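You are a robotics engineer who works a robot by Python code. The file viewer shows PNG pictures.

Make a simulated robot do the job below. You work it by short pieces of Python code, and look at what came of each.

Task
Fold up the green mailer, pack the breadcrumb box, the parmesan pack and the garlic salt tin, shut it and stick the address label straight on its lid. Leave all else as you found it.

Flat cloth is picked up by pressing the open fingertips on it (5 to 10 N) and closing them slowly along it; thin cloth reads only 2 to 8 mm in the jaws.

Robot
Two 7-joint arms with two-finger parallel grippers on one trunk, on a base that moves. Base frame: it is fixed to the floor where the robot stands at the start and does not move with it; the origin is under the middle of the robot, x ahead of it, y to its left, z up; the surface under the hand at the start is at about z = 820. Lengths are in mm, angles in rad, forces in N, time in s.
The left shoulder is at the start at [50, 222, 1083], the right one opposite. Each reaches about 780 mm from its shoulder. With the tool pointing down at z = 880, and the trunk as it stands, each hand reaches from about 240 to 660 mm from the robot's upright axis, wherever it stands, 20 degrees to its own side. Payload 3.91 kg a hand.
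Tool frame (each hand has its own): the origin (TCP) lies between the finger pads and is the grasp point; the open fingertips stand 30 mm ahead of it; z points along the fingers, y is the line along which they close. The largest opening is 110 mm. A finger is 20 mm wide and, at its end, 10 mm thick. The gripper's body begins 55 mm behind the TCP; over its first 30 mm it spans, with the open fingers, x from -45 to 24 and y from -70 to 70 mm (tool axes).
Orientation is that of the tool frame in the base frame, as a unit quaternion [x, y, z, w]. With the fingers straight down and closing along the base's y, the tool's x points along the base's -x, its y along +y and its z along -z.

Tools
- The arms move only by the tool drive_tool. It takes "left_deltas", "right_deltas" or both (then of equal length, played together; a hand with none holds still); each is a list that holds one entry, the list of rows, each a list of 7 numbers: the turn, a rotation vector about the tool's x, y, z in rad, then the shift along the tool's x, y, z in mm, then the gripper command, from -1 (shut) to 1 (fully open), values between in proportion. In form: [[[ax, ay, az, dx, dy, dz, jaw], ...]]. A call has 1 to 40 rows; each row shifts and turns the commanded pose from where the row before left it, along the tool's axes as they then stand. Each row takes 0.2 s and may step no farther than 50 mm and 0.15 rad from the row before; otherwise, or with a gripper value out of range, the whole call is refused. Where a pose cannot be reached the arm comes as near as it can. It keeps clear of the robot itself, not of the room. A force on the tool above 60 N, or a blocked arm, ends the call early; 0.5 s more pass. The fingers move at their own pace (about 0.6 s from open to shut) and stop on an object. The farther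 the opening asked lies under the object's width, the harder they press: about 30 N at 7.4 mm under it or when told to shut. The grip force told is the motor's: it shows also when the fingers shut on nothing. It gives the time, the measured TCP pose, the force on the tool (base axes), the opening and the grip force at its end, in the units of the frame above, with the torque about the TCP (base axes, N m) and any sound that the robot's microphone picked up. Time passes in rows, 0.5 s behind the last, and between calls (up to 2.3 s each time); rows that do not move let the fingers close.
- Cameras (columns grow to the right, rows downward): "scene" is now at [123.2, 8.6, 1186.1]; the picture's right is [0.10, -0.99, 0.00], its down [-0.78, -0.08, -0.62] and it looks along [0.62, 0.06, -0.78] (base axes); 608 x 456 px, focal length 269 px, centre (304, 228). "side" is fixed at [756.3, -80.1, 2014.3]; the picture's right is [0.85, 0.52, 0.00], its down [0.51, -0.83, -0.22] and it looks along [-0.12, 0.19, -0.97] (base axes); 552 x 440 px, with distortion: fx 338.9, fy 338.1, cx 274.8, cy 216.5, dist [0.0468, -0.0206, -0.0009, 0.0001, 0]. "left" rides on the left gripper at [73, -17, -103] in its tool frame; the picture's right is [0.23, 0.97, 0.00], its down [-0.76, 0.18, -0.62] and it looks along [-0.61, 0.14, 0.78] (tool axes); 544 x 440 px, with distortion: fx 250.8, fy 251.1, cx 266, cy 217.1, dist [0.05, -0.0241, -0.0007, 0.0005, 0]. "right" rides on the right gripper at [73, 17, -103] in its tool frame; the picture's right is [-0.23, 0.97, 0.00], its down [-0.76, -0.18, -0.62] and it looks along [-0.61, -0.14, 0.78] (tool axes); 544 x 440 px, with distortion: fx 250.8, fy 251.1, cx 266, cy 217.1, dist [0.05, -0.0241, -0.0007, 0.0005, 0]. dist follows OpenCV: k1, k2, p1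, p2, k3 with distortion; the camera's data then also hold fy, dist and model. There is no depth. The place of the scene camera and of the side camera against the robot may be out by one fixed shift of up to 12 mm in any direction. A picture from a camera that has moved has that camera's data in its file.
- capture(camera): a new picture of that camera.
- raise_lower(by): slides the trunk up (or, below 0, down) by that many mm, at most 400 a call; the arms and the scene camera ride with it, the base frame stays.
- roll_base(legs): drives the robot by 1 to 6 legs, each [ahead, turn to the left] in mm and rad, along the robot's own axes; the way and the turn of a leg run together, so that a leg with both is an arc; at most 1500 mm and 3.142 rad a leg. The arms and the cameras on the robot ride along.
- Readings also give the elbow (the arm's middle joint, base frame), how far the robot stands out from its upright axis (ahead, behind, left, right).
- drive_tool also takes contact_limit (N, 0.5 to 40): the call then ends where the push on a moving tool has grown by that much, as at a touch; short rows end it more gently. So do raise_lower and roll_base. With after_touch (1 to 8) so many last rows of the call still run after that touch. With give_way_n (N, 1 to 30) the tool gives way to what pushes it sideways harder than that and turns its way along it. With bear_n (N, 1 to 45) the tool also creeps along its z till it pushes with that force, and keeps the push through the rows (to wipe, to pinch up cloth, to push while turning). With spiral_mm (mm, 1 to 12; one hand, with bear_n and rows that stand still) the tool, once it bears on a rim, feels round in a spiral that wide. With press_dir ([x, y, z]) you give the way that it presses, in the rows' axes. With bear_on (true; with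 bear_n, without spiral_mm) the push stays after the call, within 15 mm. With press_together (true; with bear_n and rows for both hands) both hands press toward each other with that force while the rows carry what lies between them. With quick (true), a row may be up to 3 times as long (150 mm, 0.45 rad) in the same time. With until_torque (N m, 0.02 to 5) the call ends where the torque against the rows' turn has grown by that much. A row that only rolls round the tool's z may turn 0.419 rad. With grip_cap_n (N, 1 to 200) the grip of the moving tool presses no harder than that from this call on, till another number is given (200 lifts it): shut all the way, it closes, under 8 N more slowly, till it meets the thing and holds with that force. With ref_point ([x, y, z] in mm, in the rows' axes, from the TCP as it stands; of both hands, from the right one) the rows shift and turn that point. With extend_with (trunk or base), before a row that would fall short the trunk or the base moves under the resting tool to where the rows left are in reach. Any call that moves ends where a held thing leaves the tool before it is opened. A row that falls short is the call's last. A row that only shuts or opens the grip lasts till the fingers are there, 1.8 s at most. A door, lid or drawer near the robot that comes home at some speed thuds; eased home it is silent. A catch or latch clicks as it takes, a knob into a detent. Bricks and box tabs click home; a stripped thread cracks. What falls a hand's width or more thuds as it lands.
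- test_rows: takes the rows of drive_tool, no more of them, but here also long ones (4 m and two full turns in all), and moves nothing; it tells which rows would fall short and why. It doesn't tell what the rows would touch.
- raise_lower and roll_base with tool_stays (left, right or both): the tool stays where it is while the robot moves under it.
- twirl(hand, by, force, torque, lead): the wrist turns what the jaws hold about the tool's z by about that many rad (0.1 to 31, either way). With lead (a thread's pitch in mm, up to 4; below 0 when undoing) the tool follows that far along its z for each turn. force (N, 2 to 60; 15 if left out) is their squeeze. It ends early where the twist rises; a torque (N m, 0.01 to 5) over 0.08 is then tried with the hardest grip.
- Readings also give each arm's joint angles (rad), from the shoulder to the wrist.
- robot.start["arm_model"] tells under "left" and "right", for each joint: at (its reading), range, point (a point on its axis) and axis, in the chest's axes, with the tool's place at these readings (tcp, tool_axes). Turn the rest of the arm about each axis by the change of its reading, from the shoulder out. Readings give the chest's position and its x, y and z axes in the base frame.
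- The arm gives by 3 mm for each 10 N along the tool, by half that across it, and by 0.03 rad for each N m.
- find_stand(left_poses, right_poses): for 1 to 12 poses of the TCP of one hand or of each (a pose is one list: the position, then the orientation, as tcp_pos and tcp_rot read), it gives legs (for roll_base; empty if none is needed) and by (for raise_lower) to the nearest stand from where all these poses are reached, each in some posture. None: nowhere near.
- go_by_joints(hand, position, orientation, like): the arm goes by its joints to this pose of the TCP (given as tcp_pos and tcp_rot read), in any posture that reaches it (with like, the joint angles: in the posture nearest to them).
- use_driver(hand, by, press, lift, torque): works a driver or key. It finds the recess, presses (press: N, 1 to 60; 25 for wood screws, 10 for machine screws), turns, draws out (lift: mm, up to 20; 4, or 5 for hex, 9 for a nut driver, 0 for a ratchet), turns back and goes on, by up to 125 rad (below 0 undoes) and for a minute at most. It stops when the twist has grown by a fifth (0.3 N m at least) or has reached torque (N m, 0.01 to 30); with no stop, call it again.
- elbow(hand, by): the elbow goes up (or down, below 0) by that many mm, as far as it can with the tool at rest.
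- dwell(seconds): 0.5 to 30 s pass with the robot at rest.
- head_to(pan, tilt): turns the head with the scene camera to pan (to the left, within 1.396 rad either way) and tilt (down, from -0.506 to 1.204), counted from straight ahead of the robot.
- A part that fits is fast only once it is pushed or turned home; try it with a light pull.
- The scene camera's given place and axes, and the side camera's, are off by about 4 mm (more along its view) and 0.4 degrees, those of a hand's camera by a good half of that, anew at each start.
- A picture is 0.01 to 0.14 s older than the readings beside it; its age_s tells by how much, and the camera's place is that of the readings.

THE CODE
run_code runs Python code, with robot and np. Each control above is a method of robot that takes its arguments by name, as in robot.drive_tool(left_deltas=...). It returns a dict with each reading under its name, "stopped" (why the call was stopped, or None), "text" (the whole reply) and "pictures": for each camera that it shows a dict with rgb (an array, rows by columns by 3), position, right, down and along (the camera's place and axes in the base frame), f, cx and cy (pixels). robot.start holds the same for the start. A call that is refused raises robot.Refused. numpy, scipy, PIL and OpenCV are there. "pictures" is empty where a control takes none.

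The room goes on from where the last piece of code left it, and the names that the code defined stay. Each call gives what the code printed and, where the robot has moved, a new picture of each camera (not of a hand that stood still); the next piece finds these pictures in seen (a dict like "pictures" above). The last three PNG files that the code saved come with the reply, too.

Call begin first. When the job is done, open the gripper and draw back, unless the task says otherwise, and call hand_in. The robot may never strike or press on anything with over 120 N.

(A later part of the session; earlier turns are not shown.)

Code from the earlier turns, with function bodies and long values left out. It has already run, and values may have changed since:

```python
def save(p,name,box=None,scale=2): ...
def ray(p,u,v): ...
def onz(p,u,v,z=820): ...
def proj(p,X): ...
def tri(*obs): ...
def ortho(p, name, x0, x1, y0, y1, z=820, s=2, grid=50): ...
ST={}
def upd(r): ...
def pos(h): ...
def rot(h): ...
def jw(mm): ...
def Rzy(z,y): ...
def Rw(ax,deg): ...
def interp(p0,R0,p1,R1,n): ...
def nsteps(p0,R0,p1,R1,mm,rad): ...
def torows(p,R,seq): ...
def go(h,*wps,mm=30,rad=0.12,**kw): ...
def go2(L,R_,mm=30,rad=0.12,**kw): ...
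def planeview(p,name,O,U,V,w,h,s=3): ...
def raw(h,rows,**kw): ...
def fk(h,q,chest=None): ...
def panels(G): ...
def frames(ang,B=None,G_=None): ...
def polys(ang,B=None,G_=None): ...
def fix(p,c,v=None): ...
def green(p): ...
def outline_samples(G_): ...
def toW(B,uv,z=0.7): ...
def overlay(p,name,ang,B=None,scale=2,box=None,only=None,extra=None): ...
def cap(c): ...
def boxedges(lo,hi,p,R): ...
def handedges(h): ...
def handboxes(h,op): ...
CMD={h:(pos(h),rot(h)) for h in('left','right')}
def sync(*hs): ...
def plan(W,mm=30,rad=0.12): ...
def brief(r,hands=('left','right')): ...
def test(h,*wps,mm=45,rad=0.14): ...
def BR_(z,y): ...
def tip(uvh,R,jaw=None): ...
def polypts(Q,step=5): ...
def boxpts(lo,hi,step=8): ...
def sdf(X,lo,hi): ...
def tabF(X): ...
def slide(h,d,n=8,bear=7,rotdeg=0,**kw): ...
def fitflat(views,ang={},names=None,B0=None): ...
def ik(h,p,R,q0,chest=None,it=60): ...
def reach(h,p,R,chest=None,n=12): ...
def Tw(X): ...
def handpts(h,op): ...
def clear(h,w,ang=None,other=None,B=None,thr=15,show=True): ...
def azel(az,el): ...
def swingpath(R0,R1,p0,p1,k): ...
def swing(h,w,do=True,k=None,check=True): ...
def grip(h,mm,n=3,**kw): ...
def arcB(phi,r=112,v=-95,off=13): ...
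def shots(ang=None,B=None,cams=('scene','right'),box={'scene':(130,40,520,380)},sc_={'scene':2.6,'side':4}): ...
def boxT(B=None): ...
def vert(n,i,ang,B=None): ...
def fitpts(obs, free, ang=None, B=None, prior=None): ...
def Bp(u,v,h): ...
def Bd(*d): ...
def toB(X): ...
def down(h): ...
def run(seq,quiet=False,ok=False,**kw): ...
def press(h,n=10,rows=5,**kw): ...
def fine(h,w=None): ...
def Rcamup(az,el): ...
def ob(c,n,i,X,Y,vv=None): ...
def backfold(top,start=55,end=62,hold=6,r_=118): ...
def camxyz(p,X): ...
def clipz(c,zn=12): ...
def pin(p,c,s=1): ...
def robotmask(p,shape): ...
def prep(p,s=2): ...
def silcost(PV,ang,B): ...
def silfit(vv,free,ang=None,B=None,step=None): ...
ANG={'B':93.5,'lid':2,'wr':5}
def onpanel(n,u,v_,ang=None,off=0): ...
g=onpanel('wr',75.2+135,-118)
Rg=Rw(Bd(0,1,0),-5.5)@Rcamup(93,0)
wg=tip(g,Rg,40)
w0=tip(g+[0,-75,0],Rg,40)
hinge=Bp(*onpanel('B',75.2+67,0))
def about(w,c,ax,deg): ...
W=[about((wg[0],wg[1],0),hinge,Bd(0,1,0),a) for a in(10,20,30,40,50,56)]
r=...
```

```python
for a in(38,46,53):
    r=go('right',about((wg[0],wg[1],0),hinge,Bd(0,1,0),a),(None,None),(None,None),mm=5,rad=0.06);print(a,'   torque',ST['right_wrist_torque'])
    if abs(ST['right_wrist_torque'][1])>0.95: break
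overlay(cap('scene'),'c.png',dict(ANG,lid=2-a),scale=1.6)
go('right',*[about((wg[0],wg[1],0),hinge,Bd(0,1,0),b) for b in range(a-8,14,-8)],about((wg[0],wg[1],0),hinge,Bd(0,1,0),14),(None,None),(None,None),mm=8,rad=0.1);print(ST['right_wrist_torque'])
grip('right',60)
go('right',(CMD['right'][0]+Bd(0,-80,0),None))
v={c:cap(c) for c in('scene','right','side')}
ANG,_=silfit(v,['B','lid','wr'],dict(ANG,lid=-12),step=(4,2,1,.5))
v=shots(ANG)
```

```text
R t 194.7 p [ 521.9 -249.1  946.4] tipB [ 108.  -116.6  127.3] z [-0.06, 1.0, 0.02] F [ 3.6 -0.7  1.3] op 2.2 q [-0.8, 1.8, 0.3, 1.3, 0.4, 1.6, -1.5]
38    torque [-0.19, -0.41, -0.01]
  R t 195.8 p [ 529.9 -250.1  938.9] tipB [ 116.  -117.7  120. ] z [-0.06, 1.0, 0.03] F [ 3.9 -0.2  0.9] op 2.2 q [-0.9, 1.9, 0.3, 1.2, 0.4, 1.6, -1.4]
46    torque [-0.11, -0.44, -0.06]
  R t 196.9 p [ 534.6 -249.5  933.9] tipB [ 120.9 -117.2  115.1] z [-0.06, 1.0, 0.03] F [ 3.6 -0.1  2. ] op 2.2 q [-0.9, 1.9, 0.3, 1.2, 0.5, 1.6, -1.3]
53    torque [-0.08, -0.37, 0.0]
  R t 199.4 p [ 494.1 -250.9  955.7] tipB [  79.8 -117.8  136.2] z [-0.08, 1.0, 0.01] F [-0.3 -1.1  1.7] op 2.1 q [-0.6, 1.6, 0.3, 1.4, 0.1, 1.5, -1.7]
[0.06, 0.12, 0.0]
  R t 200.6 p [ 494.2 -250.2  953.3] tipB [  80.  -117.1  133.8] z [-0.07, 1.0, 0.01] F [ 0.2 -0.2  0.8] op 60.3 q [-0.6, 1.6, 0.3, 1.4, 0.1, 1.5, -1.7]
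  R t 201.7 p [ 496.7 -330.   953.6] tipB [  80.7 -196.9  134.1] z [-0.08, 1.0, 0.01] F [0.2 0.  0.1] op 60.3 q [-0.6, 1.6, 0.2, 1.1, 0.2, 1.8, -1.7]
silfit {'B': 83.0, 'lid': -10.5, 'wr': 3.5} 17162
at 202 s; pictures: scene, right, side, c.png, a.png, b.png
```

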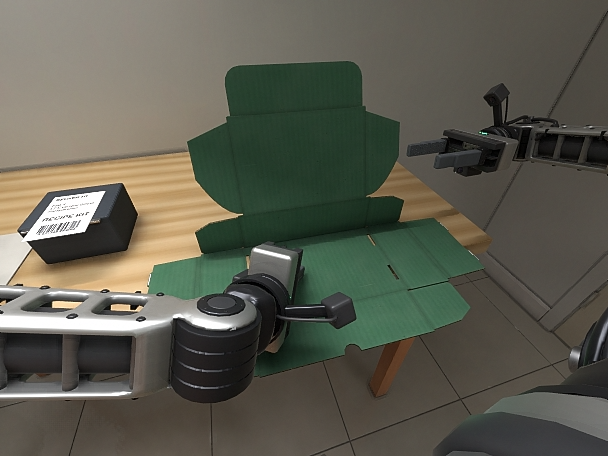

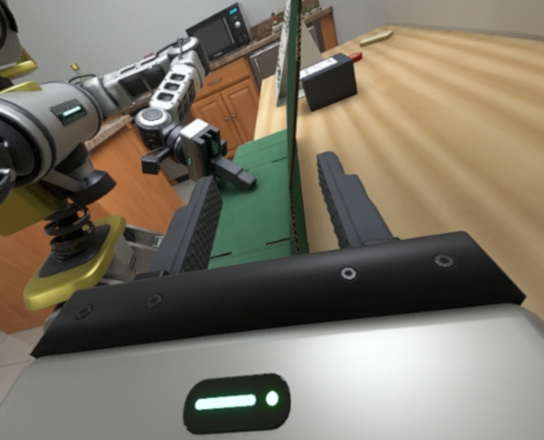

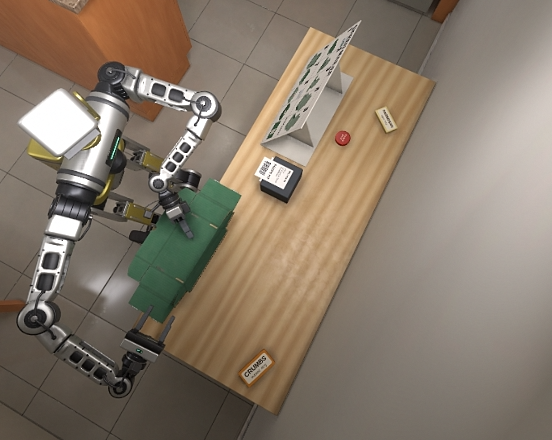

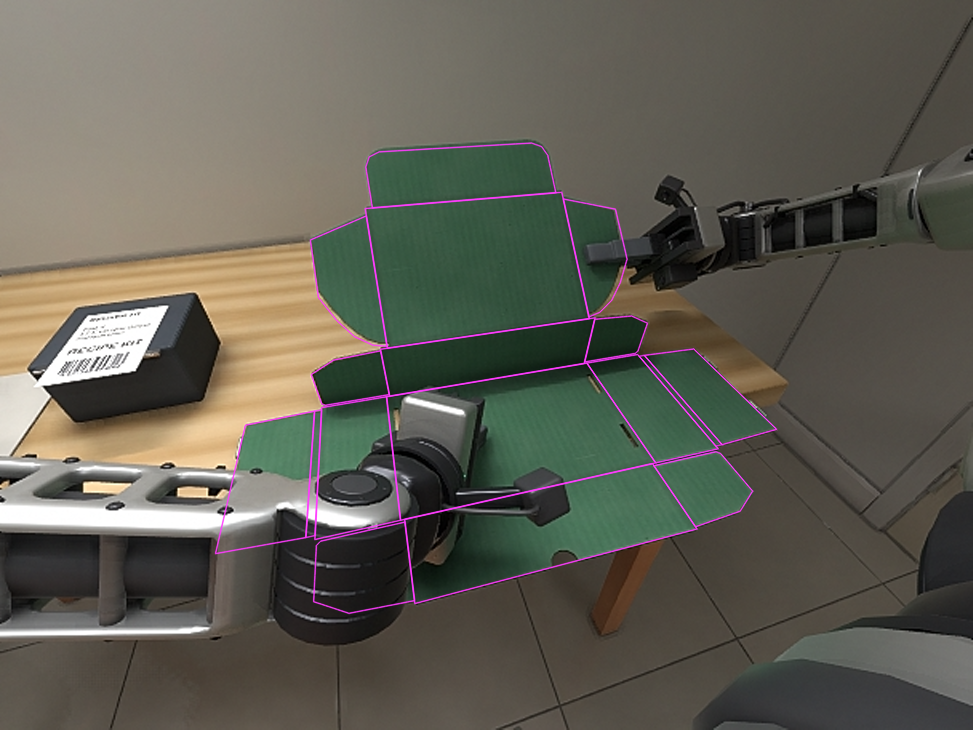

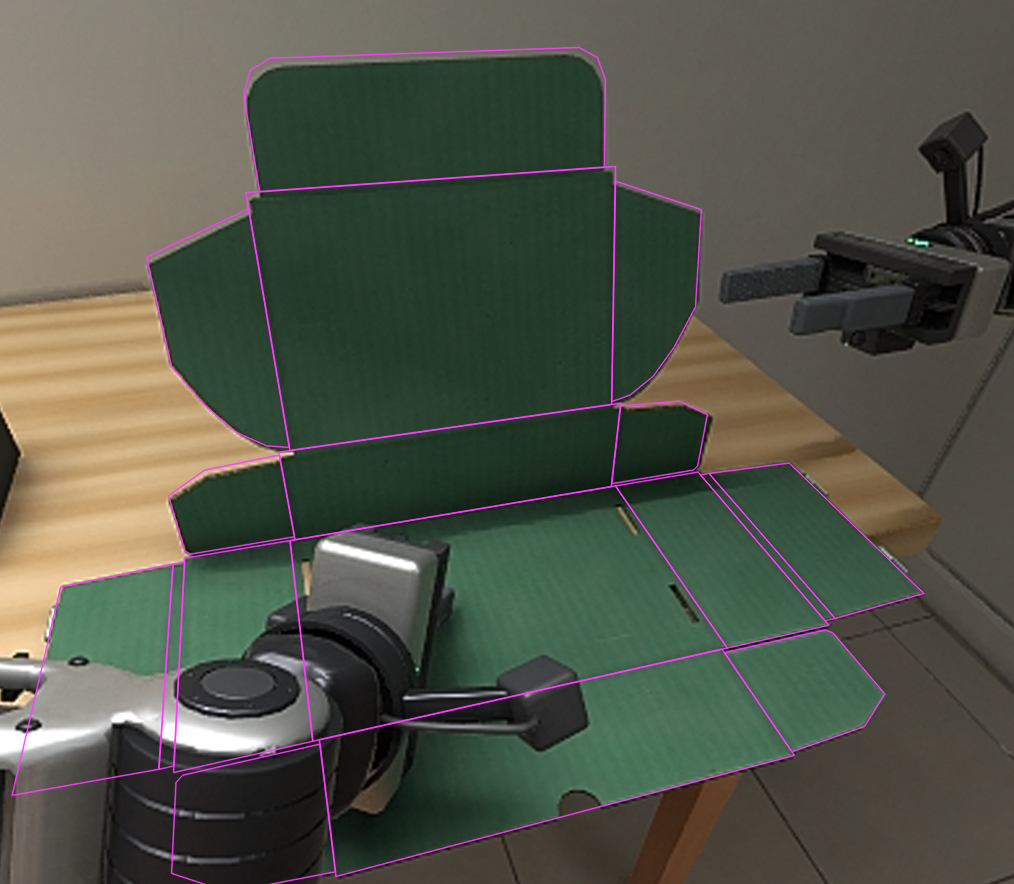

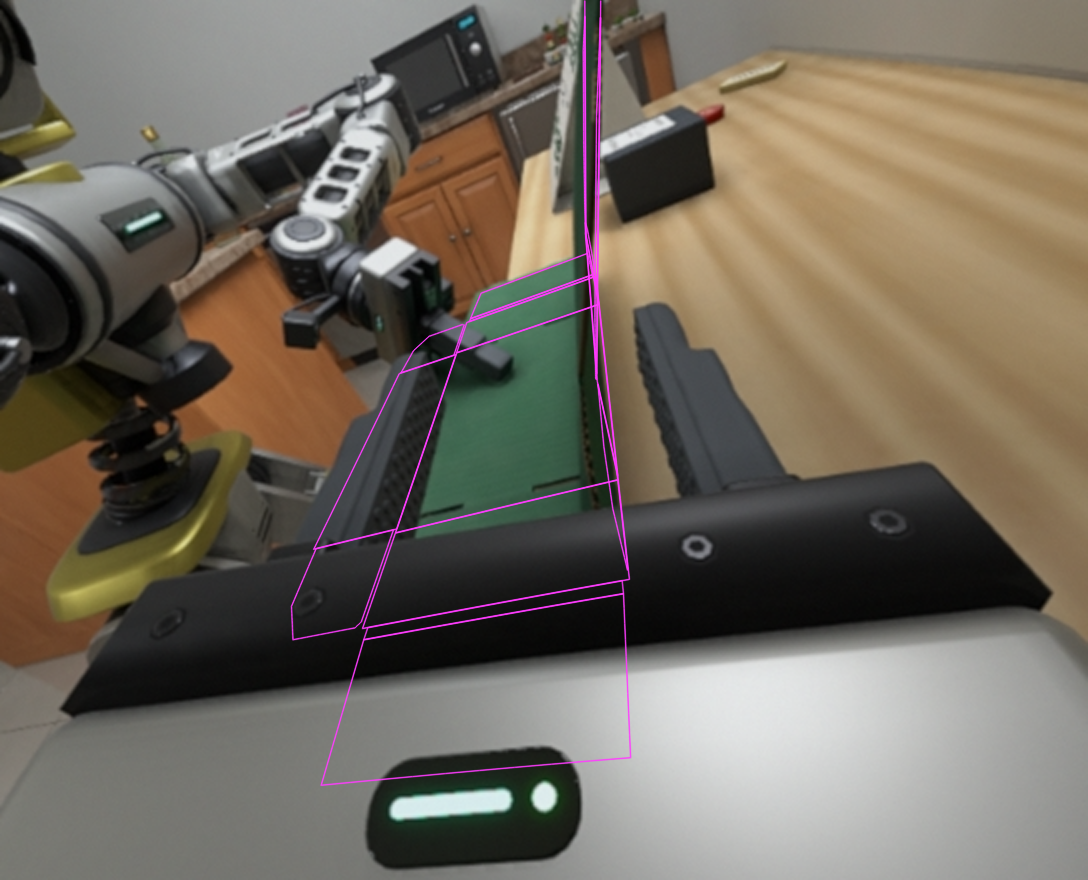

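```python
ANG,_=fitpts([ob('scene','eBr',3,713,419),ob('scene','eBl',3,169,502),ob('scene','eBr',4,686,405),ob('scene','eBl',4,207,477),ob('scene','wl',5,149,264),ob('scene','wr',5,701,212)],['B','lid'],{'B':90,'lid':-20,'wr':3})
def corners(R,op=0,rnd=1.5):
    c=np.array([[x,y,z] for x in(-10+rnd,10-rnd) for y in(-op/2-10+rnd,op/2+10-rnd) for z in(-rnd,)])
    return c@R.T
def touch(n,uv,ang,R,side=-1,gap=0,jaw=0):
    # pose whose shut fingertips just touch panel n at flat coordinates uv, from its outer (-1) or inner (+1) face
    T=frames(ang)[1][n];X=(T@[uv[0],uv[1],0,1])[:3];N=side*T[:3,2]
    d=-(corners(R)@N).min()+1.5+1.4+gap
    return (X+N*d-30*R[:,2],R,jaw)
RV=BR_([0,0,-1],[1,0,0]);print('cam',RV[:,0])
RVl=BR_(azel(-90,78),[1,0,0]);print(RVl[:,0])
wh=tip((8,45,6),RVl,0);print(reach('left',wh[0],RVl));clear('left',wh,dict(ANG,F=125),thr=25)
Rf=Rcamup(45,30)
for ph in(0,20,40,60,90,110,125):
    w=touch('F',(-75.2-50,-45),dict(ANG,F=ph),Rf);clear('right',w,dict(ANG,F=ph),other=wh,thr=20)
    if ph in(0,125): print(reach('right',w[0],Rf))
```

```text
fit {'B': 91.0, 'lid': -22.7} res [-0.4, -0.1, -0.6, -0.1, -0.2, 0.7, -1.3, 0.3, -0.7, -0.8, -0.2, 0.5]
cam [-0.  1.  0.]
[-0.   1.  -0.2]
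(np.True_, 0.18, [1.6, -0.2, -1.6, 1.2, -1.4, 1.4, 2.7], array([ 272.8,  236.9, 1043. ]))
   clr l [ 8. 45.  6.] tip/base:3 tip/table:4 body/lid:17 body/B:20
   clr r [-125.2  -45.    -9.8] fin/F:-5 tip/F:-5 body/eFr:13
(np.False_, -0.2, [1.2, 2.3, -2.4, 2.5, 0.6, 0.3, -3.0], array([  26.3, -473.4, 1079.3]))
   clr r [-126.7  -45.     5.8] fin/F:-5 tip/F:-3 body/eFr:15
   clr r [-122.7  -45.    22.4] fin/F:-1 tip/F:1
   clr r [-112.3  -45.    37.6] tip/F:1 fin/F:6
   clr r [-86.2 -45.   51.2] tip/F:1 fin/F:14
   clr r [-65.3 -45.   50.9] tip/F:1 fin/F:17
   clr r [-53.3 -45.   47. ] tip/F:2 fin/F:18
(np.False_, -0.19, [0.3, 2.2, -1.2, 2.5, 1.2, 0.5, -3.0], array([ 148.9, -440.6, 1194. ]))
at 202 s; pictures: none, as the robot has not moved
```

```python
import warnings;warnings.filterwarnings('ignore')
def chest(x,y,hd,z): return (np.array([x,y,z],float),Rw('z',hd))
def Rcam(az,el,cam):
    z=Bd(*azel(az,el));c=Bd(*cam);c=c-z*(c@z);c/=np.linalg.norm(c);return np.stack([c,np.cross(z,c),z],1)
K={'right':[('F0',(-125,-45,-10),Rcam(50,30,(0,-1,0.))),('F1',(-53,-45,47),Rcam(50,30,(0,-1,0.))),('eB0',(88,-160,25),Rcam(85,35,(0,0,1))),('eB1',(32,-98,25),Rcam(70,35,(0,0,1))),
 ('eF0',(-88,-160,25),Rcam(90,80,(-1,0,0))),('s0',(-52,-235,-12),Rcam(55,25,(0,0,1))),('r0',(0,-118,86),Rcam(90,0,(-1,0,0))),('r1',(0,-113,20),Rcam(90,90,(-1,0,0))),('hold',(8,-20,3),Rcam(90,70,(-1,0,0)))]}
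K['left']=[(n,(p[0],-p[1],p[2]),np.diag([1,-1,1.])@R@np.diag([1,-1,1.])) for n,p,R in K['right'] if n[0]!='F']
for st in((0,0,0,1030),(-40,0,-5,1030),(-40,-100,1,1030),(-40,-100,1,1080)):
    print(st)
    for h in K: print('  ',h,[(n,reach(h,tip(p,R)[0],R,chest(*st),n=5)[1]) for n,p,R in K[h]])
```

```text
(0, 0, 0, 1030)
   right [('F0', -0.12), ('F1', -0.03), ('eB0', 0.71), ('eB1', 0.61), ('eF0', 0.27), ('s0', 0.61), ('r0', 0.02), ('r1', 0.49), ('hold', 0.6)]
   left [('eB0', 0.91), ('eB1', 0.48), ('eF0', 0.31), ('s0', 0.09), ('r0', 0.07), ('r1', 0.65), ('hold', 0.63)]
(-40, 0, -5, 1030)
   right [('F0', 0.01), ('F1', 0.17), ('eB0', 0.58), ('eB1', 0.86), ('eF0', 0.5), ('s0', 0.76), ('r0', 0.08), ('r1', 0.48), ('hold', 0.69)]
   left [('eB0', 1.02), ('eB1', 0.56), ('eF0', 0.38), ('s0', 0.16), ('r0', 0.04), ('r1', 0.64), ('hold', 0.71)]
(-40, -100, 1, 1030)
   right [('F0', -0.09), ('F1', 0.05), ('eB0', 0.9), ('eB1', 0.64), ('eF0', 0.36), ('s0', 0.42), ('r0', 0.02), ('r1', 0.54), ('hold', 0.82)]
   left [('eB0', 0.91), ('eB1', 0.65), ('eF0', 0.37), ('s0', 0.38), ('r0', 0.01), ('r1', 0.56), ('hold', 0.81)]
(-40, -100, 1, 1080)
   right [('F0', 0.01), ('F1', 0.11), ('eB0', 0.94), ('eB1', 0.69), ('eF0', 0.36), ('s0', 0.52), ('r0', 0.1), ('r1', 0.64), ('hold', 0.86)]
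   left [('eB0', 0.94), ('eB1', 0.7), ('eF0', 0.37), ('s0', 0.48), ('r0', 0.07), ('r1', 0.66), ('hold', 0.86)]
at 202 s; pictures: none, as the robot has not moved
```

```python
go('left',(pos('left')+[0,0,20],None),tip((-40,110,150),None or CMD['left'][1],0))
go('right',tip((20,-230,150),Rcamup(80,20),0),tip((-60,-230,170),Rcamup(70,30),0))
r=upd(robot.raise_lower(by=30))
r=upd(robot.roll_base(legs=[[-200,0],[0,-0.325],[115,0]]));sync();brief(r);print(ST['robot x, y, heading'],ST['chest position'])
upd(robot.head_to(pan=-0.1,tilt=0.65))
v=shots(ANG,cams=('scene',))
```

```text
L t 203.4 p [349.6  16.6 977.9] tipB [-36.4 109.5 141.4] z [0.71, -0.43, -0.56] F [ 0.1 -0.8  0.7] op 0.0 q [1.8, 0.3, -1.6, 2.3, -2.3, 1.1, -0.2]
   off target left [ 4.  -0.6 -7.9] deg 1.6
  R t 205.4 p [ 346.  -360.2 1002. ] tipB [ -60.1 -229.5  167.3] z [0.28, 0.82, -0.5] F [-0.1 -0.2 -0.9] op 0.0 q [-0.7, 0.9, 1.6, 1.9, -0.8, 1.8, -0.8]
   off target right [-0.1  0.5 -2.7] deg 0.2
  L t 210.1 p [ 262.9 -158.5 1008.1] tipB [-131.9  -69.7  171.7] z [0.54, -0.63, -0.56] F [0.3 0.7 0.4] op 0.0 q [1.9, 0.3, -1.5, 2.3, -2.2, 1.1, -0.2]
  R t 210.1 p [ 141.4 -514.6 1031.7] tipB [-260.6 -383.6  196.9] z [0.52, 0.69, -0.5] F [0.1 0.2 0.4] op 0.0 q [-0.7, 0.9, 1.6, 1.9, -0.8, 1.8, -0.8]
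[-74.1, -62.9, 0.008] [-75.0, -63.3, 1052.8]
at 211 s; pictures: scene, right, left, side, a.png
```

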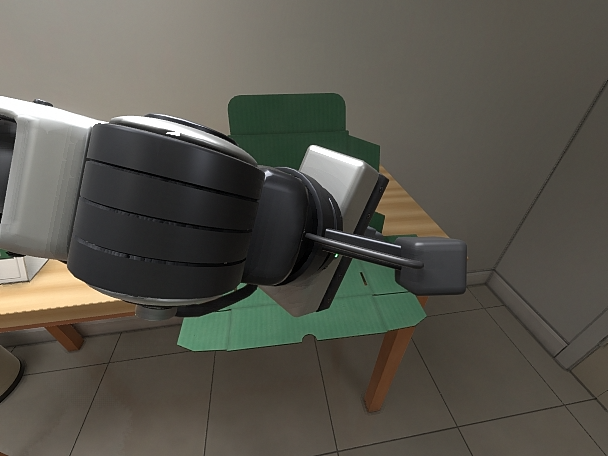

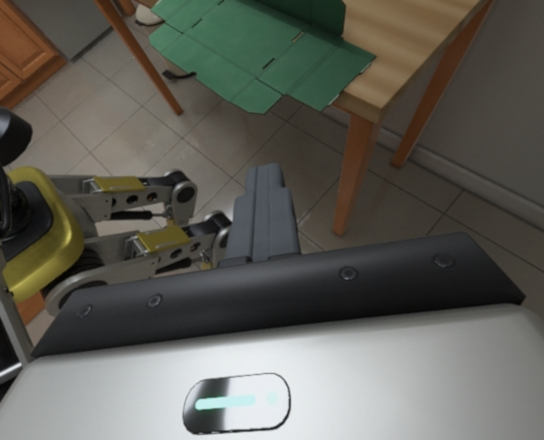

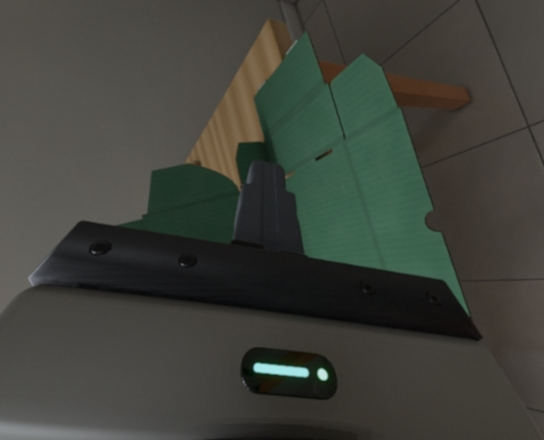

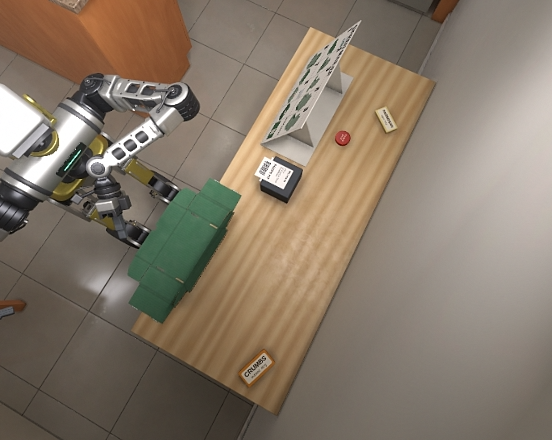

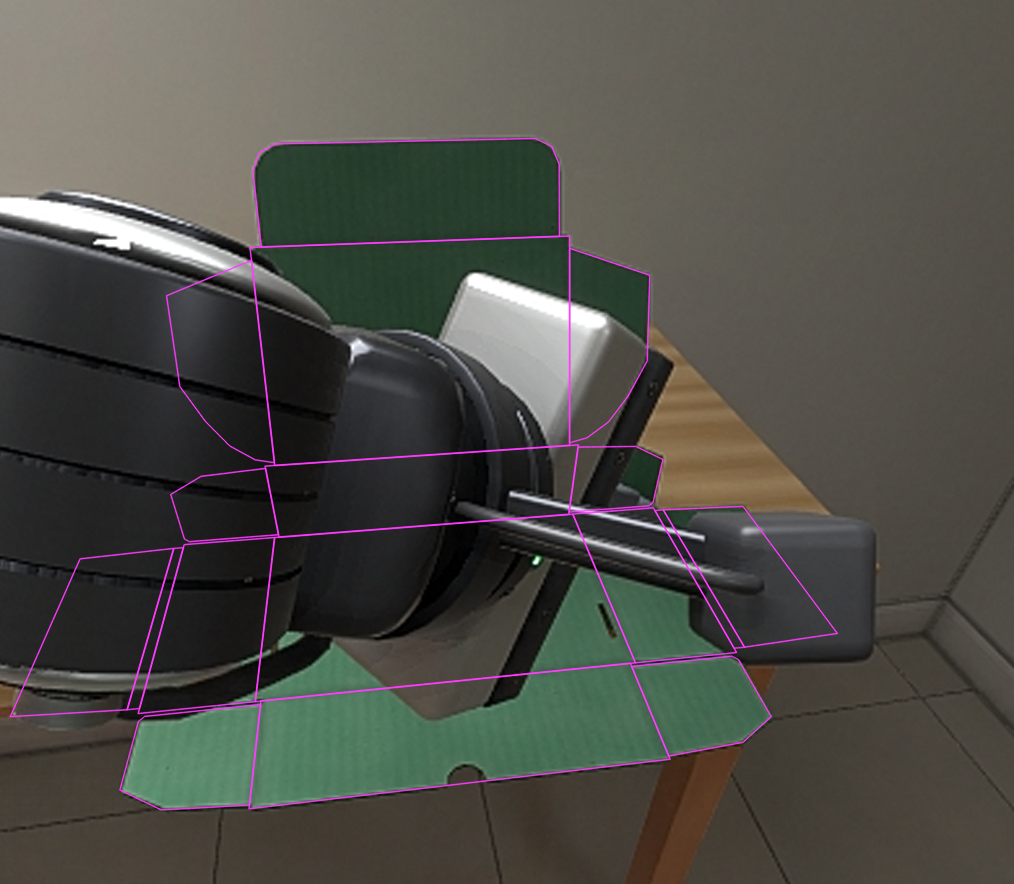

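```python
def hold(h,uv,R,n=18,z0=40):
    low=-corners(R)[:,2].min()+1.5
    go(h,tip((uv[0],uv[1],z0+low),R,0),tip((uv[0],uv[1],14+low),R,0),quiet=True)
    run(plan({h:[(None,None)]*2}),quiet=True);sync(h)
    go(h,tip((uv[0],uv[1],5+low),R,0),mm=5,quiet=True)
    return press(h,n,rows=6,bear_on=True)
def unhold(h,dz=25):
    go(h,(CMD[h][0]+[0,0,dz+5],None),(None,None),(None,None),quiet=True);sync(h)
RHl=Rcam(-90,70,(-1,0,0))
swing('left',tip((-20,70,110),RHl,0))
hold('left',(6,40),RHl,22)
Rf=Rcam(50,30,(0.766,-0.643,0))
swing('right',tip((-175,-110,30),Rf,0))
go('right',tip((-170,-90,-22),Rf,0));fine('right')
Wf=lambda ph,r=50:touch('F',(-75.2-r,-40),dict(ANG,F=ph),Rf)
test('right',tip((-125,-40,-24),Rf,0),*[Wf(p) for p in range(10,125,10)])
clear('right',tip((-125,-40,-24),Rf,0));clear('right',Wf(125),dict(ANG,F=125),other=(pos('left'),rot('left')),thr=25)
```

```text
L t 213.2 p [388.2 -26.1 957.2] tipB [-20.   69.  109.3] z [-0.0, -0.34, -0.94] F [ 0.5 -1.  -0.2] op 0.0 q [1.8, 0.5, -1.6, 1.6, -1.2, 1.3, -2.0]
  L t 217.0 p [413.5 -52.7 851.2] tipB [ 5.3 41.6  3.4] z [0.02, -0.35, -0.94] F [-1.6  2.6 23.1] op 0.0 q [1.6, 0.4, -1.7, 1.5, -1.4, 1.1, -2.1]
   off target left [-1.   1.8 -4.7] deg 0.7
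  swing right 0 1.59 right hand would fall short: row 8, 9, 10, 11, 12 (row 8: joint 4 at its end (1 is at the shoulder); short by 10.0 mm and 0.052 rad; the last pose is in reach with the trunk moved by 100.0 mm; with extend_with the robot looks for 
  swing right -1 -4.7 right hand would fall short: row 19, 20, 21, 22, 23, 24, 25, 26, 27, 28, 29, 30, 31, 32, 33, 34 (row 19: joint 6, 7 at its end (1 is at the shoulder); short by 6.0 mm and 0.087 rad; the last pose is in reach with the trunk moved b
Traceback (most recent call last):
  File "code46", line 14, in <module>
    swing('right',tip((-175,-110,30),Rf,0))
    ~~~~~^^^^^^^^^^^^^^^^^^^^^^^^^^^^^^^^^^
  File "code16", line 17, in swing
    if best is None: raise RuntimeError('no swing')
                     ^^^^^^^^^^^^^^^^^^^^^^^^^^^^^^
RuntimeError: no swing
at 217 s; pictures: scene, left, side
```

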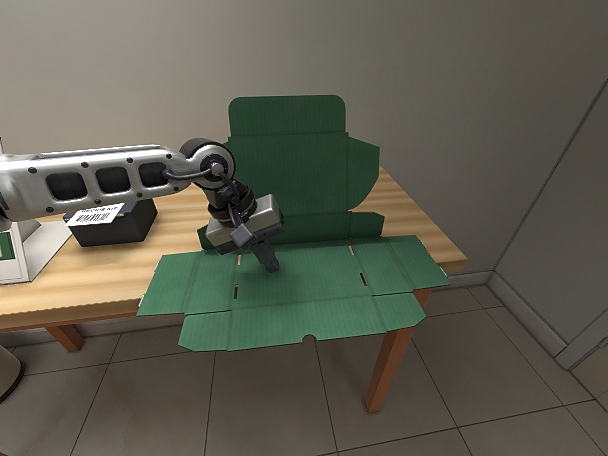

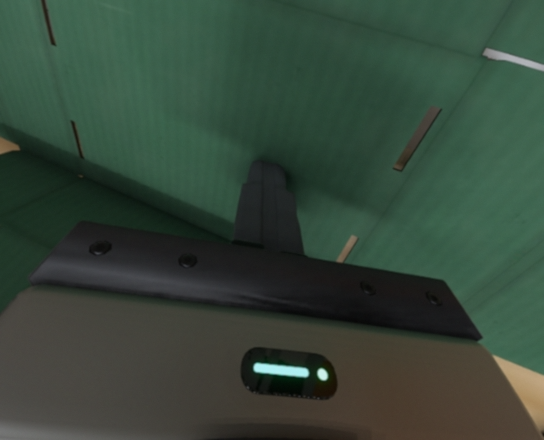

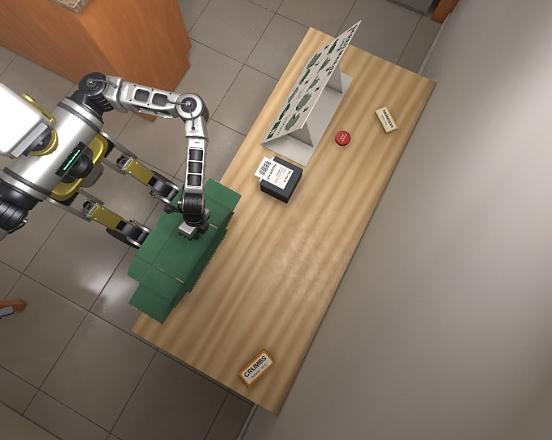

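```python
Rf=Rcam(52,15,(0.788,-0.616,0))
swing('right',tip((-190,-190,20),Rf,0))
go('right',tip((-175,-100,-24),Rf,0));fine('right')
test('right',tip((-125,-40,-22),Rf,0),*[Wf(p) for p in range(10,125,10)])
clear('right',tip((-125,-40,-22),Rf,0))
for p in(10,40,70,90,125): clear('right',Wf(p),dict(ANG,F=p),other=(pos('left'),rot('left')),thr=20)
```

```text
R t 220.0 p [ 205.7 -320.2  847.6] tipB [-190.5 -188.1   20.3] z [0.58, 0.77, -0.25] F [-0.7 -0.1  0.1] op 0.0 q [-0.9, 0.6, 0.6, 2.3, -1.1, 0.9, 0.3]
  R t 221.7 p [ 219.5 -230.4  806.3] tipB [-174.8  -98.6  -21.1] z [0.58, 0.77, -0.26] F [-0.8  0.5 -0.3] op 0.0 q [-0.7, 0.6, 0.2, 2.4, -1.5, 0.7, 0.4]
   off target right [0.1 1.3 2.8] deg 0.2
   off target right [0.  1.2 2.8] deg 0.2
  R t 223.0 p [ 219.2 -234.9  801.5] tipB [-175.2 -103.1  -25.9] z [0.58, 0.77, -0.26] F [ 0.4 -0.2  0.2] op 0.0 q [-0.7, 0.6, 0.2, 2.4, -1.5, 0.7, 0.4]
   off target right [-0.2 -3.2 -2. ] deg 0.2
Traceback (most recent call last):
  File "code47", line 5, in <module>
    test('right',tip((-125,-40,-22),Rf,0),*[Wf(p) for p in range(10,125,10)])
                                            ^^
NameError: name 'Wf' is not defined
at 223 s; pictures: scene, right, side
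```

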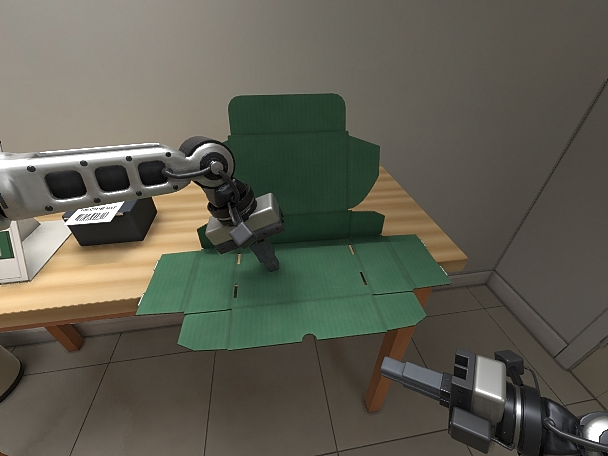

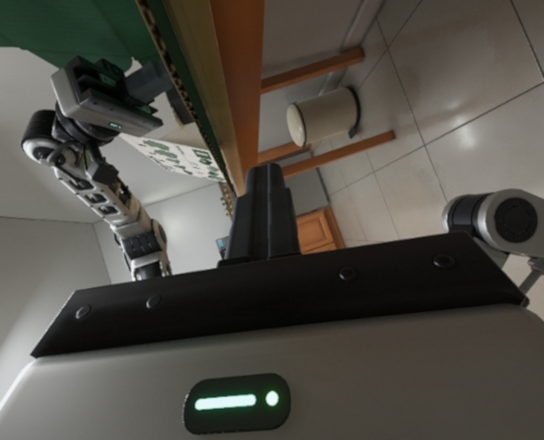

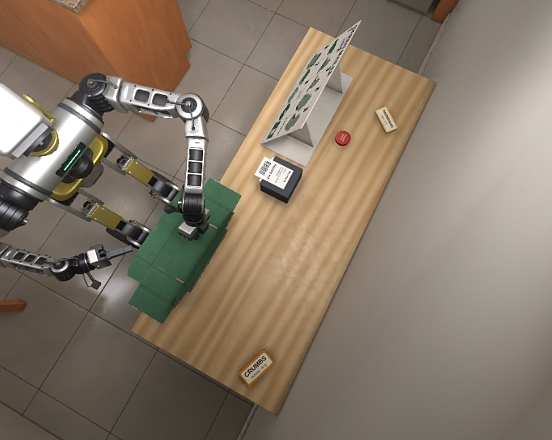

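```python
Wf=lambda ph,r=50:touch('F',(-75.2-r,-40),dict(ANG,F=ph),Rf)
t=test('right',tip((-125,-40,-22),Rf,0),*[Wf(p) for p in range(10,125,10)])
clear('right',tip((-125,-40,-22),Rf,0))
for p in(10,40,70,90,125): clear('right',Wf(p),dict(ANG,F=p),other=(pos('left'),rot('left')),thr=20)
assert 'every row' in t['text']
go('right',tip((-125,-40,-22),Rf,0),mm=15)
r=go('right',*[Wf(p) for p in range(0,111,10)],Wf(117),(None,None),(None,None),mm=6);brief(r,['left'])
overlay(cap('scene'),'c.png',dict(ANG,F=117),scale=2.6,box=(130,140,520,380))
go('right',*[Wf(p) for p in(105,90,75,62)],(None,None),mm=10)
v=shots(dict(ANG,F=85))
```

```text
test right 14 : every row is in reach
   clr r [-125.  -40.  -22.] fin/F:-2 cam/eFr:7 tip/F:7 body/F:15
   clr r [-126.6  -40.    -2.5] fin/F:-5 tip/F:-1 cam/eFr:11 body/F:19
   clr r [-122.5  -40.    22.6] tip/F:1 fin/F:2 cam/eFr:15
   clr r [-104.1  -40.    43.9] tip/F:1 fin/F:11 cam/eFr:18
   clr r [-85.2 -40.   51.2] tip/F:1 fin/F:16 cam/eFr:18
   clr r [-55.5 -40.   48.5] tip/F:2 fin/F:15 cam/eFr:18
  R t 224.7 p [ 267.9 -173.2  803.7] tipB [-125.2  -42.5  -23.8] z [0.58, 0.77, -0.26] F [ 0.  -0.1 -0.4] op 0.0 q [-0.4, 0.5, -0.1, 2.3, -1.9, 0.7, 0.8]
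   off target right [-0.2 -2.5 -1.8] deg 0.4
  R t 230.2 p [ 327.4 -170.   879.1] tipB [-65.8 -40.4  51.7] z [0.58, 0.78, -0.26] F [-5.4  0.2  0. ] op 0.0 q [-0.0, 0.5, -0.1, 2.3, -2.0, 0.9, 1.1]
   off target right [-4.  -0.6  1.1] deg 0.5
  L t 230.2 p [415.4 -54.2 851.8] tipB [ 7.2 40.   4. ] z [0.02, -0.35, -0.94] F [ 1.2  0.4 20.8] op 0.0 q [1.6, 0.4, -1.7, 1.5, -1.4, 1.1, -2.1]
  R t 232.2 p [ 279.1 -171.1  865.8] tipB [-114.   -40.7   38.3] z [0.58, 0.77, -0.26] F [-0.4  0.8  0.3] op 0.0 q [-0.2, 0.5, -0.1, 2.4, -2.0, 0.9, 1.1]
   off target right [-3.6 -0.7 -0.8] deg 0.4
at 232 s; pictures: scene, right, side, c.png, a.png, b.png
```

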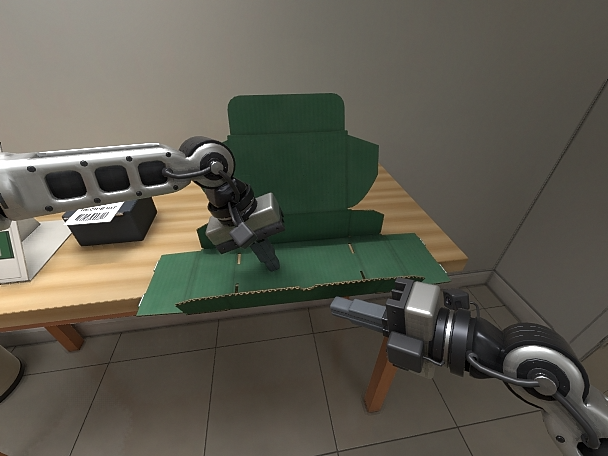

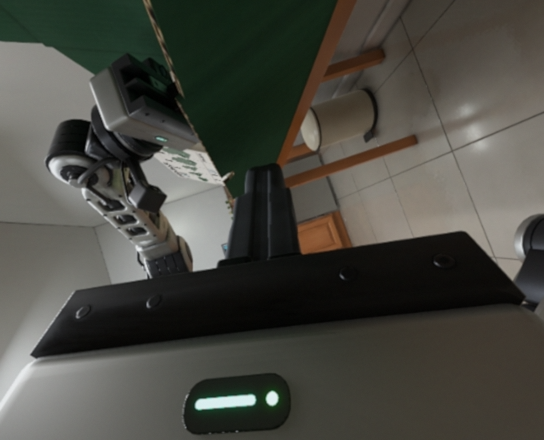

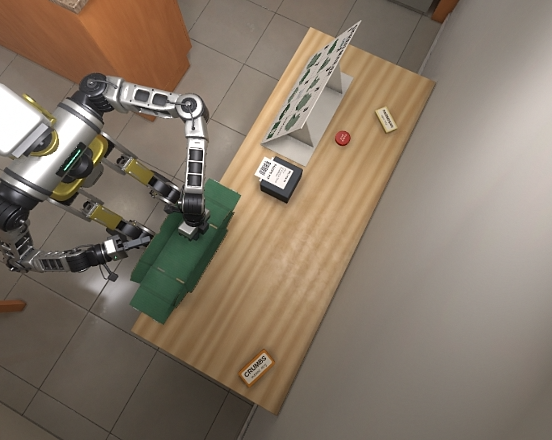

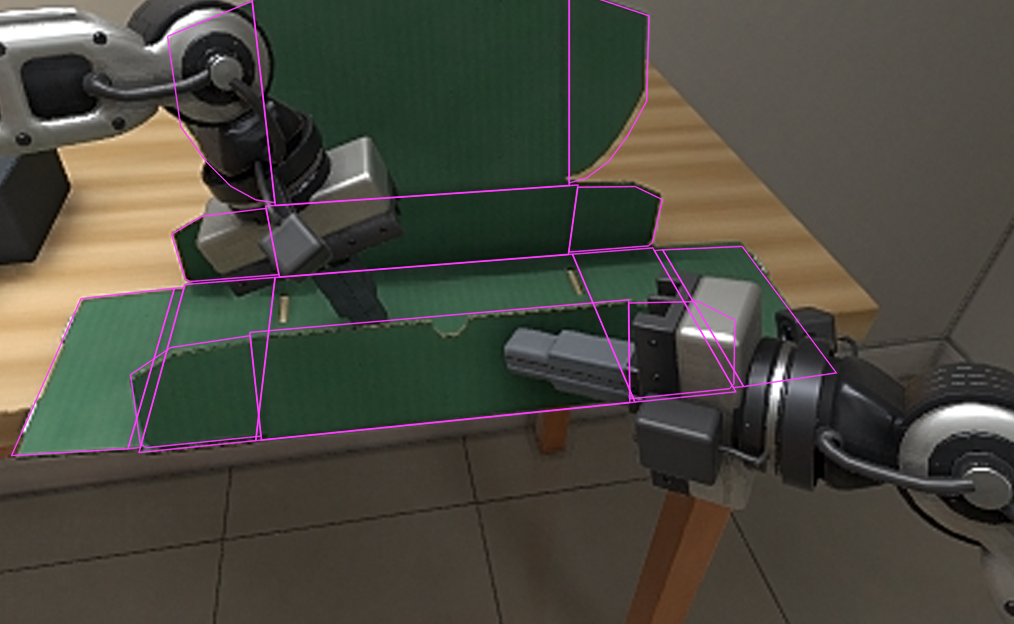

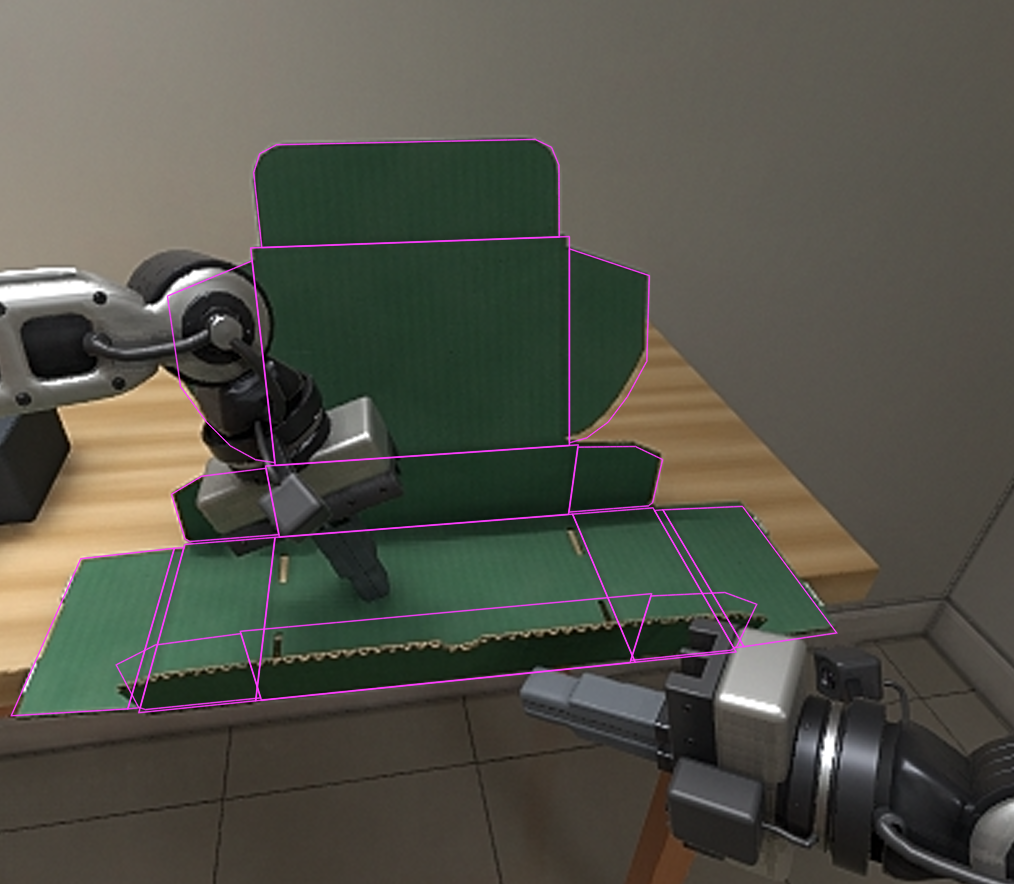

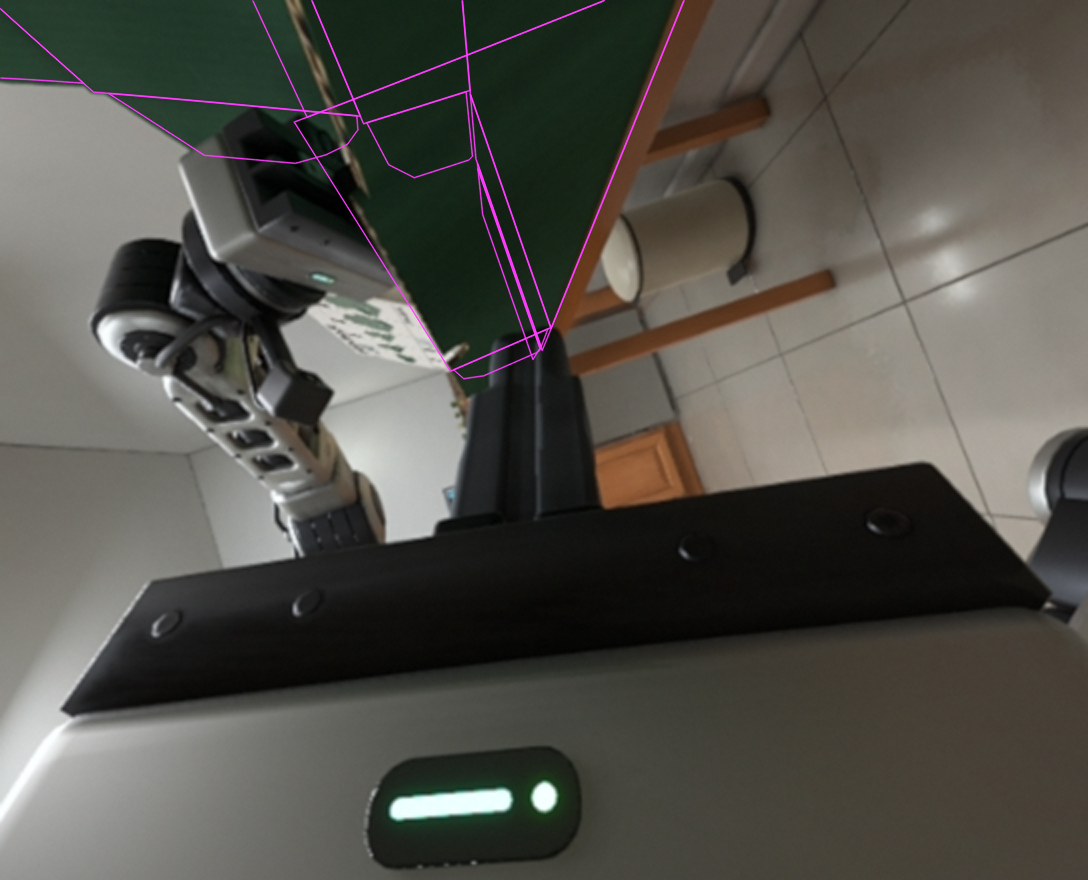

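```python
a,_=fitpts([ob('scene','eFl',3,119,689),ob('scene','eFr',3,767,618)],['F'],dict(ANG,F=72))
def frontfold(top,hold_s=0,start=75):
    r=go('right',*[Wf(p) for p in np.arange(start,top,10)],Wf(top),(None,None),(None,None),mm=6)
    if hold_s: r=upd(robot.dwell(seconds=hold_s));brief(r,['right'])
    overlay(cap('scene'),'c.png',dict(ANG,F=top),scale=2.6,box=(130,140,520,380))
    go('right',*[Wf(p) for p in(105,90,75,62)],(None,None),mm=10,quiet=True)
frontfold(117,10)
v=shots(dict(ANG,F=75),cams=('scene',))
```

```text
fit {'F': 69.7} res [-3.0, -1.0, -0.7, 1.8]
  R t 235.0 p [ 325.6 -171.   877. ] tipB [-67.7 -41.4  49.4] z [0.57, 0.78, -0.26] F [-3.7 -0.9  0. ] op 0.0 q [-0.0, 0.5, -0.1, 2.3, -2.0, 0.9, 1.1]
   off target right [-5.8 -1.6 -1. ] deg 0.6
  R t 245.0 p [ 326.1 -171.   877. ] tipB [-67.1 -41.5  49.4] z [0.58, 0.77, -0.26] F [-2.4  0.1  0. ] op 0.0 q [-0.0, 0.5, -0.1, 2.3, -2.0, 0.9, 1.1]
at 247 s; pictures: scene, side, c.png, a.png
```

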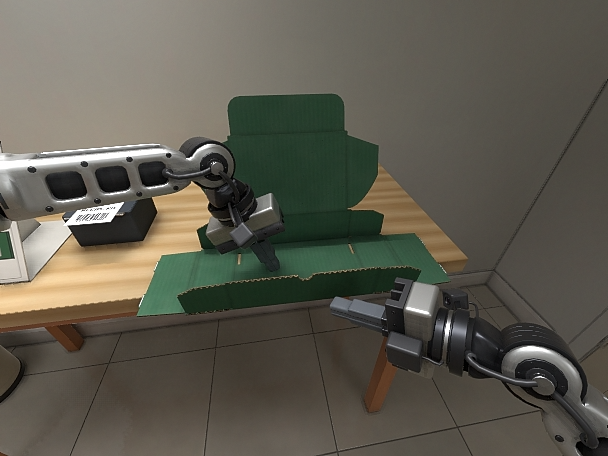

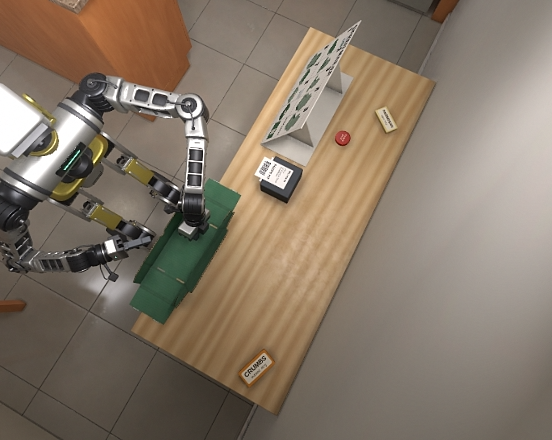

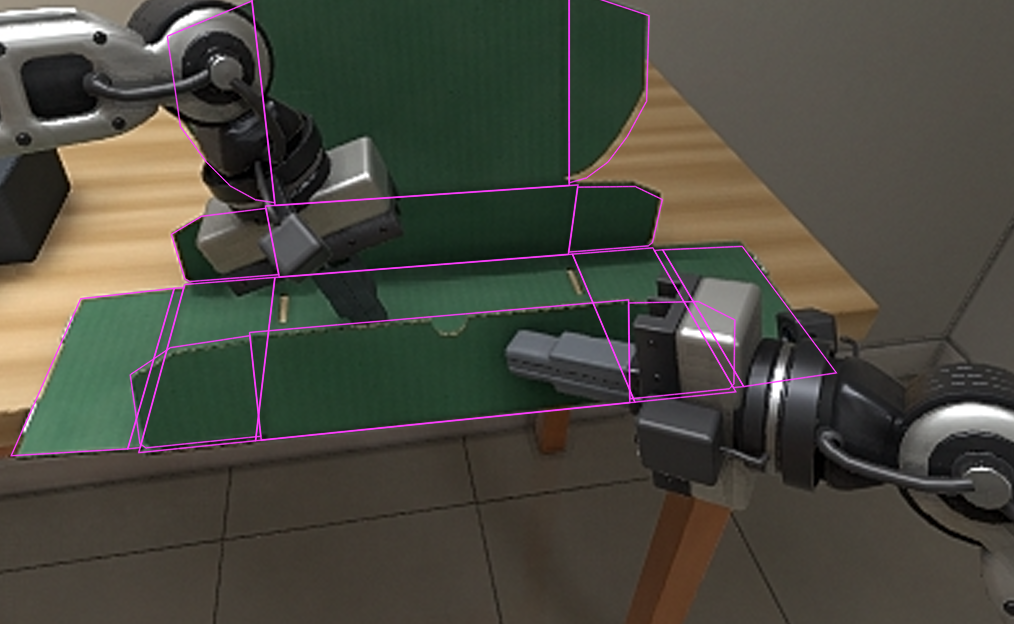

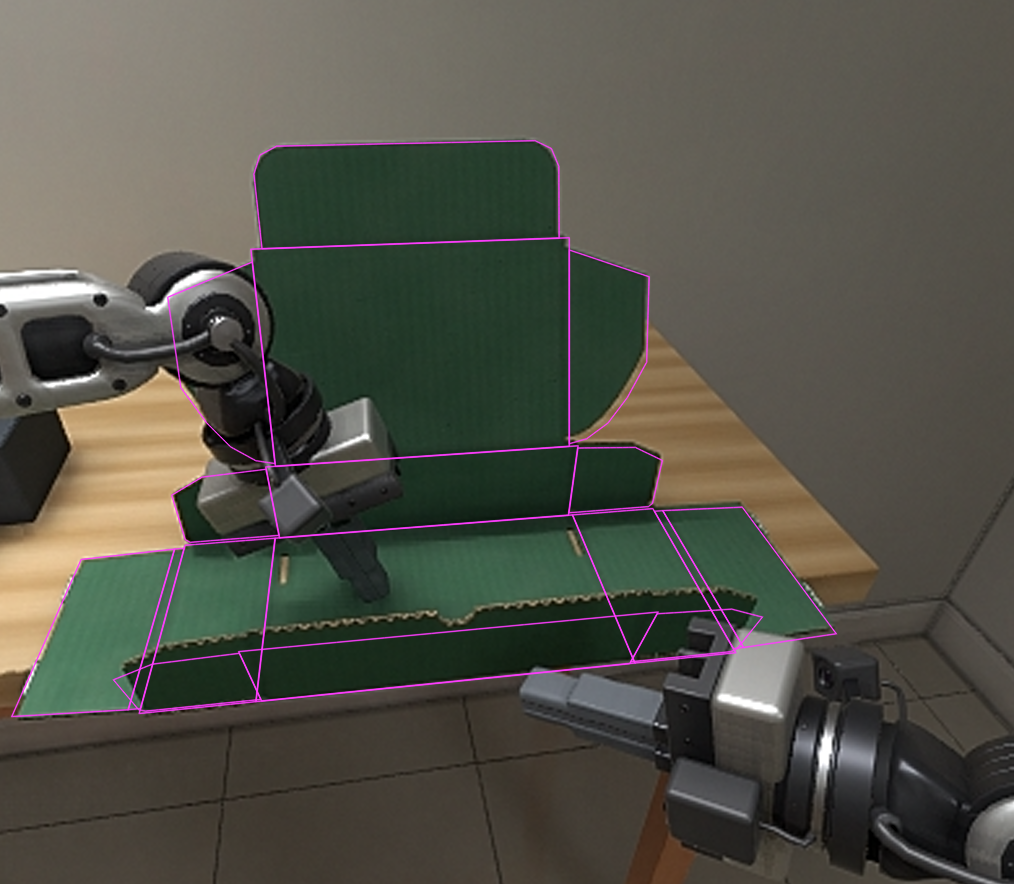

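```python
ANG,BOX=fitpts([ob('scene','eFl',3,123,666),ob('scene','eFr',3,756,598),ob('scene','il',1,11,715),ob('scene','il',2,80,558),ob('scene','ir',1,833,633),ob('scene','ir',2,741,503),ob('scene','base',(39,110.8),284,569),ob('scene','base',(39,-110.8),574,543)],['F','x','y','th'],dict(ANG,F=85))
frontfold(117,4,start=85)
v=shots(dict(ANG,F=90),cams=('scene','right'))
```

```text
fit {'F': 85.6, 'x': 411.3, 'y': -105.7, 'th': 1.6} res [-1.4, -0.8, -0.2, 0.8, 1.0, 0.5, 0.4, 0.5, 0.6, -1.6, -0.3, 0.4, -1.4, -0.2, 0.9, -0.2]
  R t 249.7 p [ 329.4 -172.1  876. ] tipB [-65.8 -41.3  48.3] z [0.58, 0.77, -0.27] F [-4.4  0.8  0.1] op 0.0 q [-0.0, 0.5, -0.1, 2.3, -2.0, 0.9, 1.1]
   off target right [-4.  -1.4 -2. ] deg 0.4
  R t 253.7 p [ 329.5 -172.1  876.1] tipB [-65.7 -41.3  48.5] z [0.58, 0.77, -0.26] F [-4.2 -1.2 -0.2] op 0.0 q [-0.0, 0.5, -0.1, 2.3, -2.0, 0.9, 1.1]
   off target right [-4.  -0.7 -2.8] deg 0.5
at 256 s; pictures: scene, side, c.png, a.png, b.png
```

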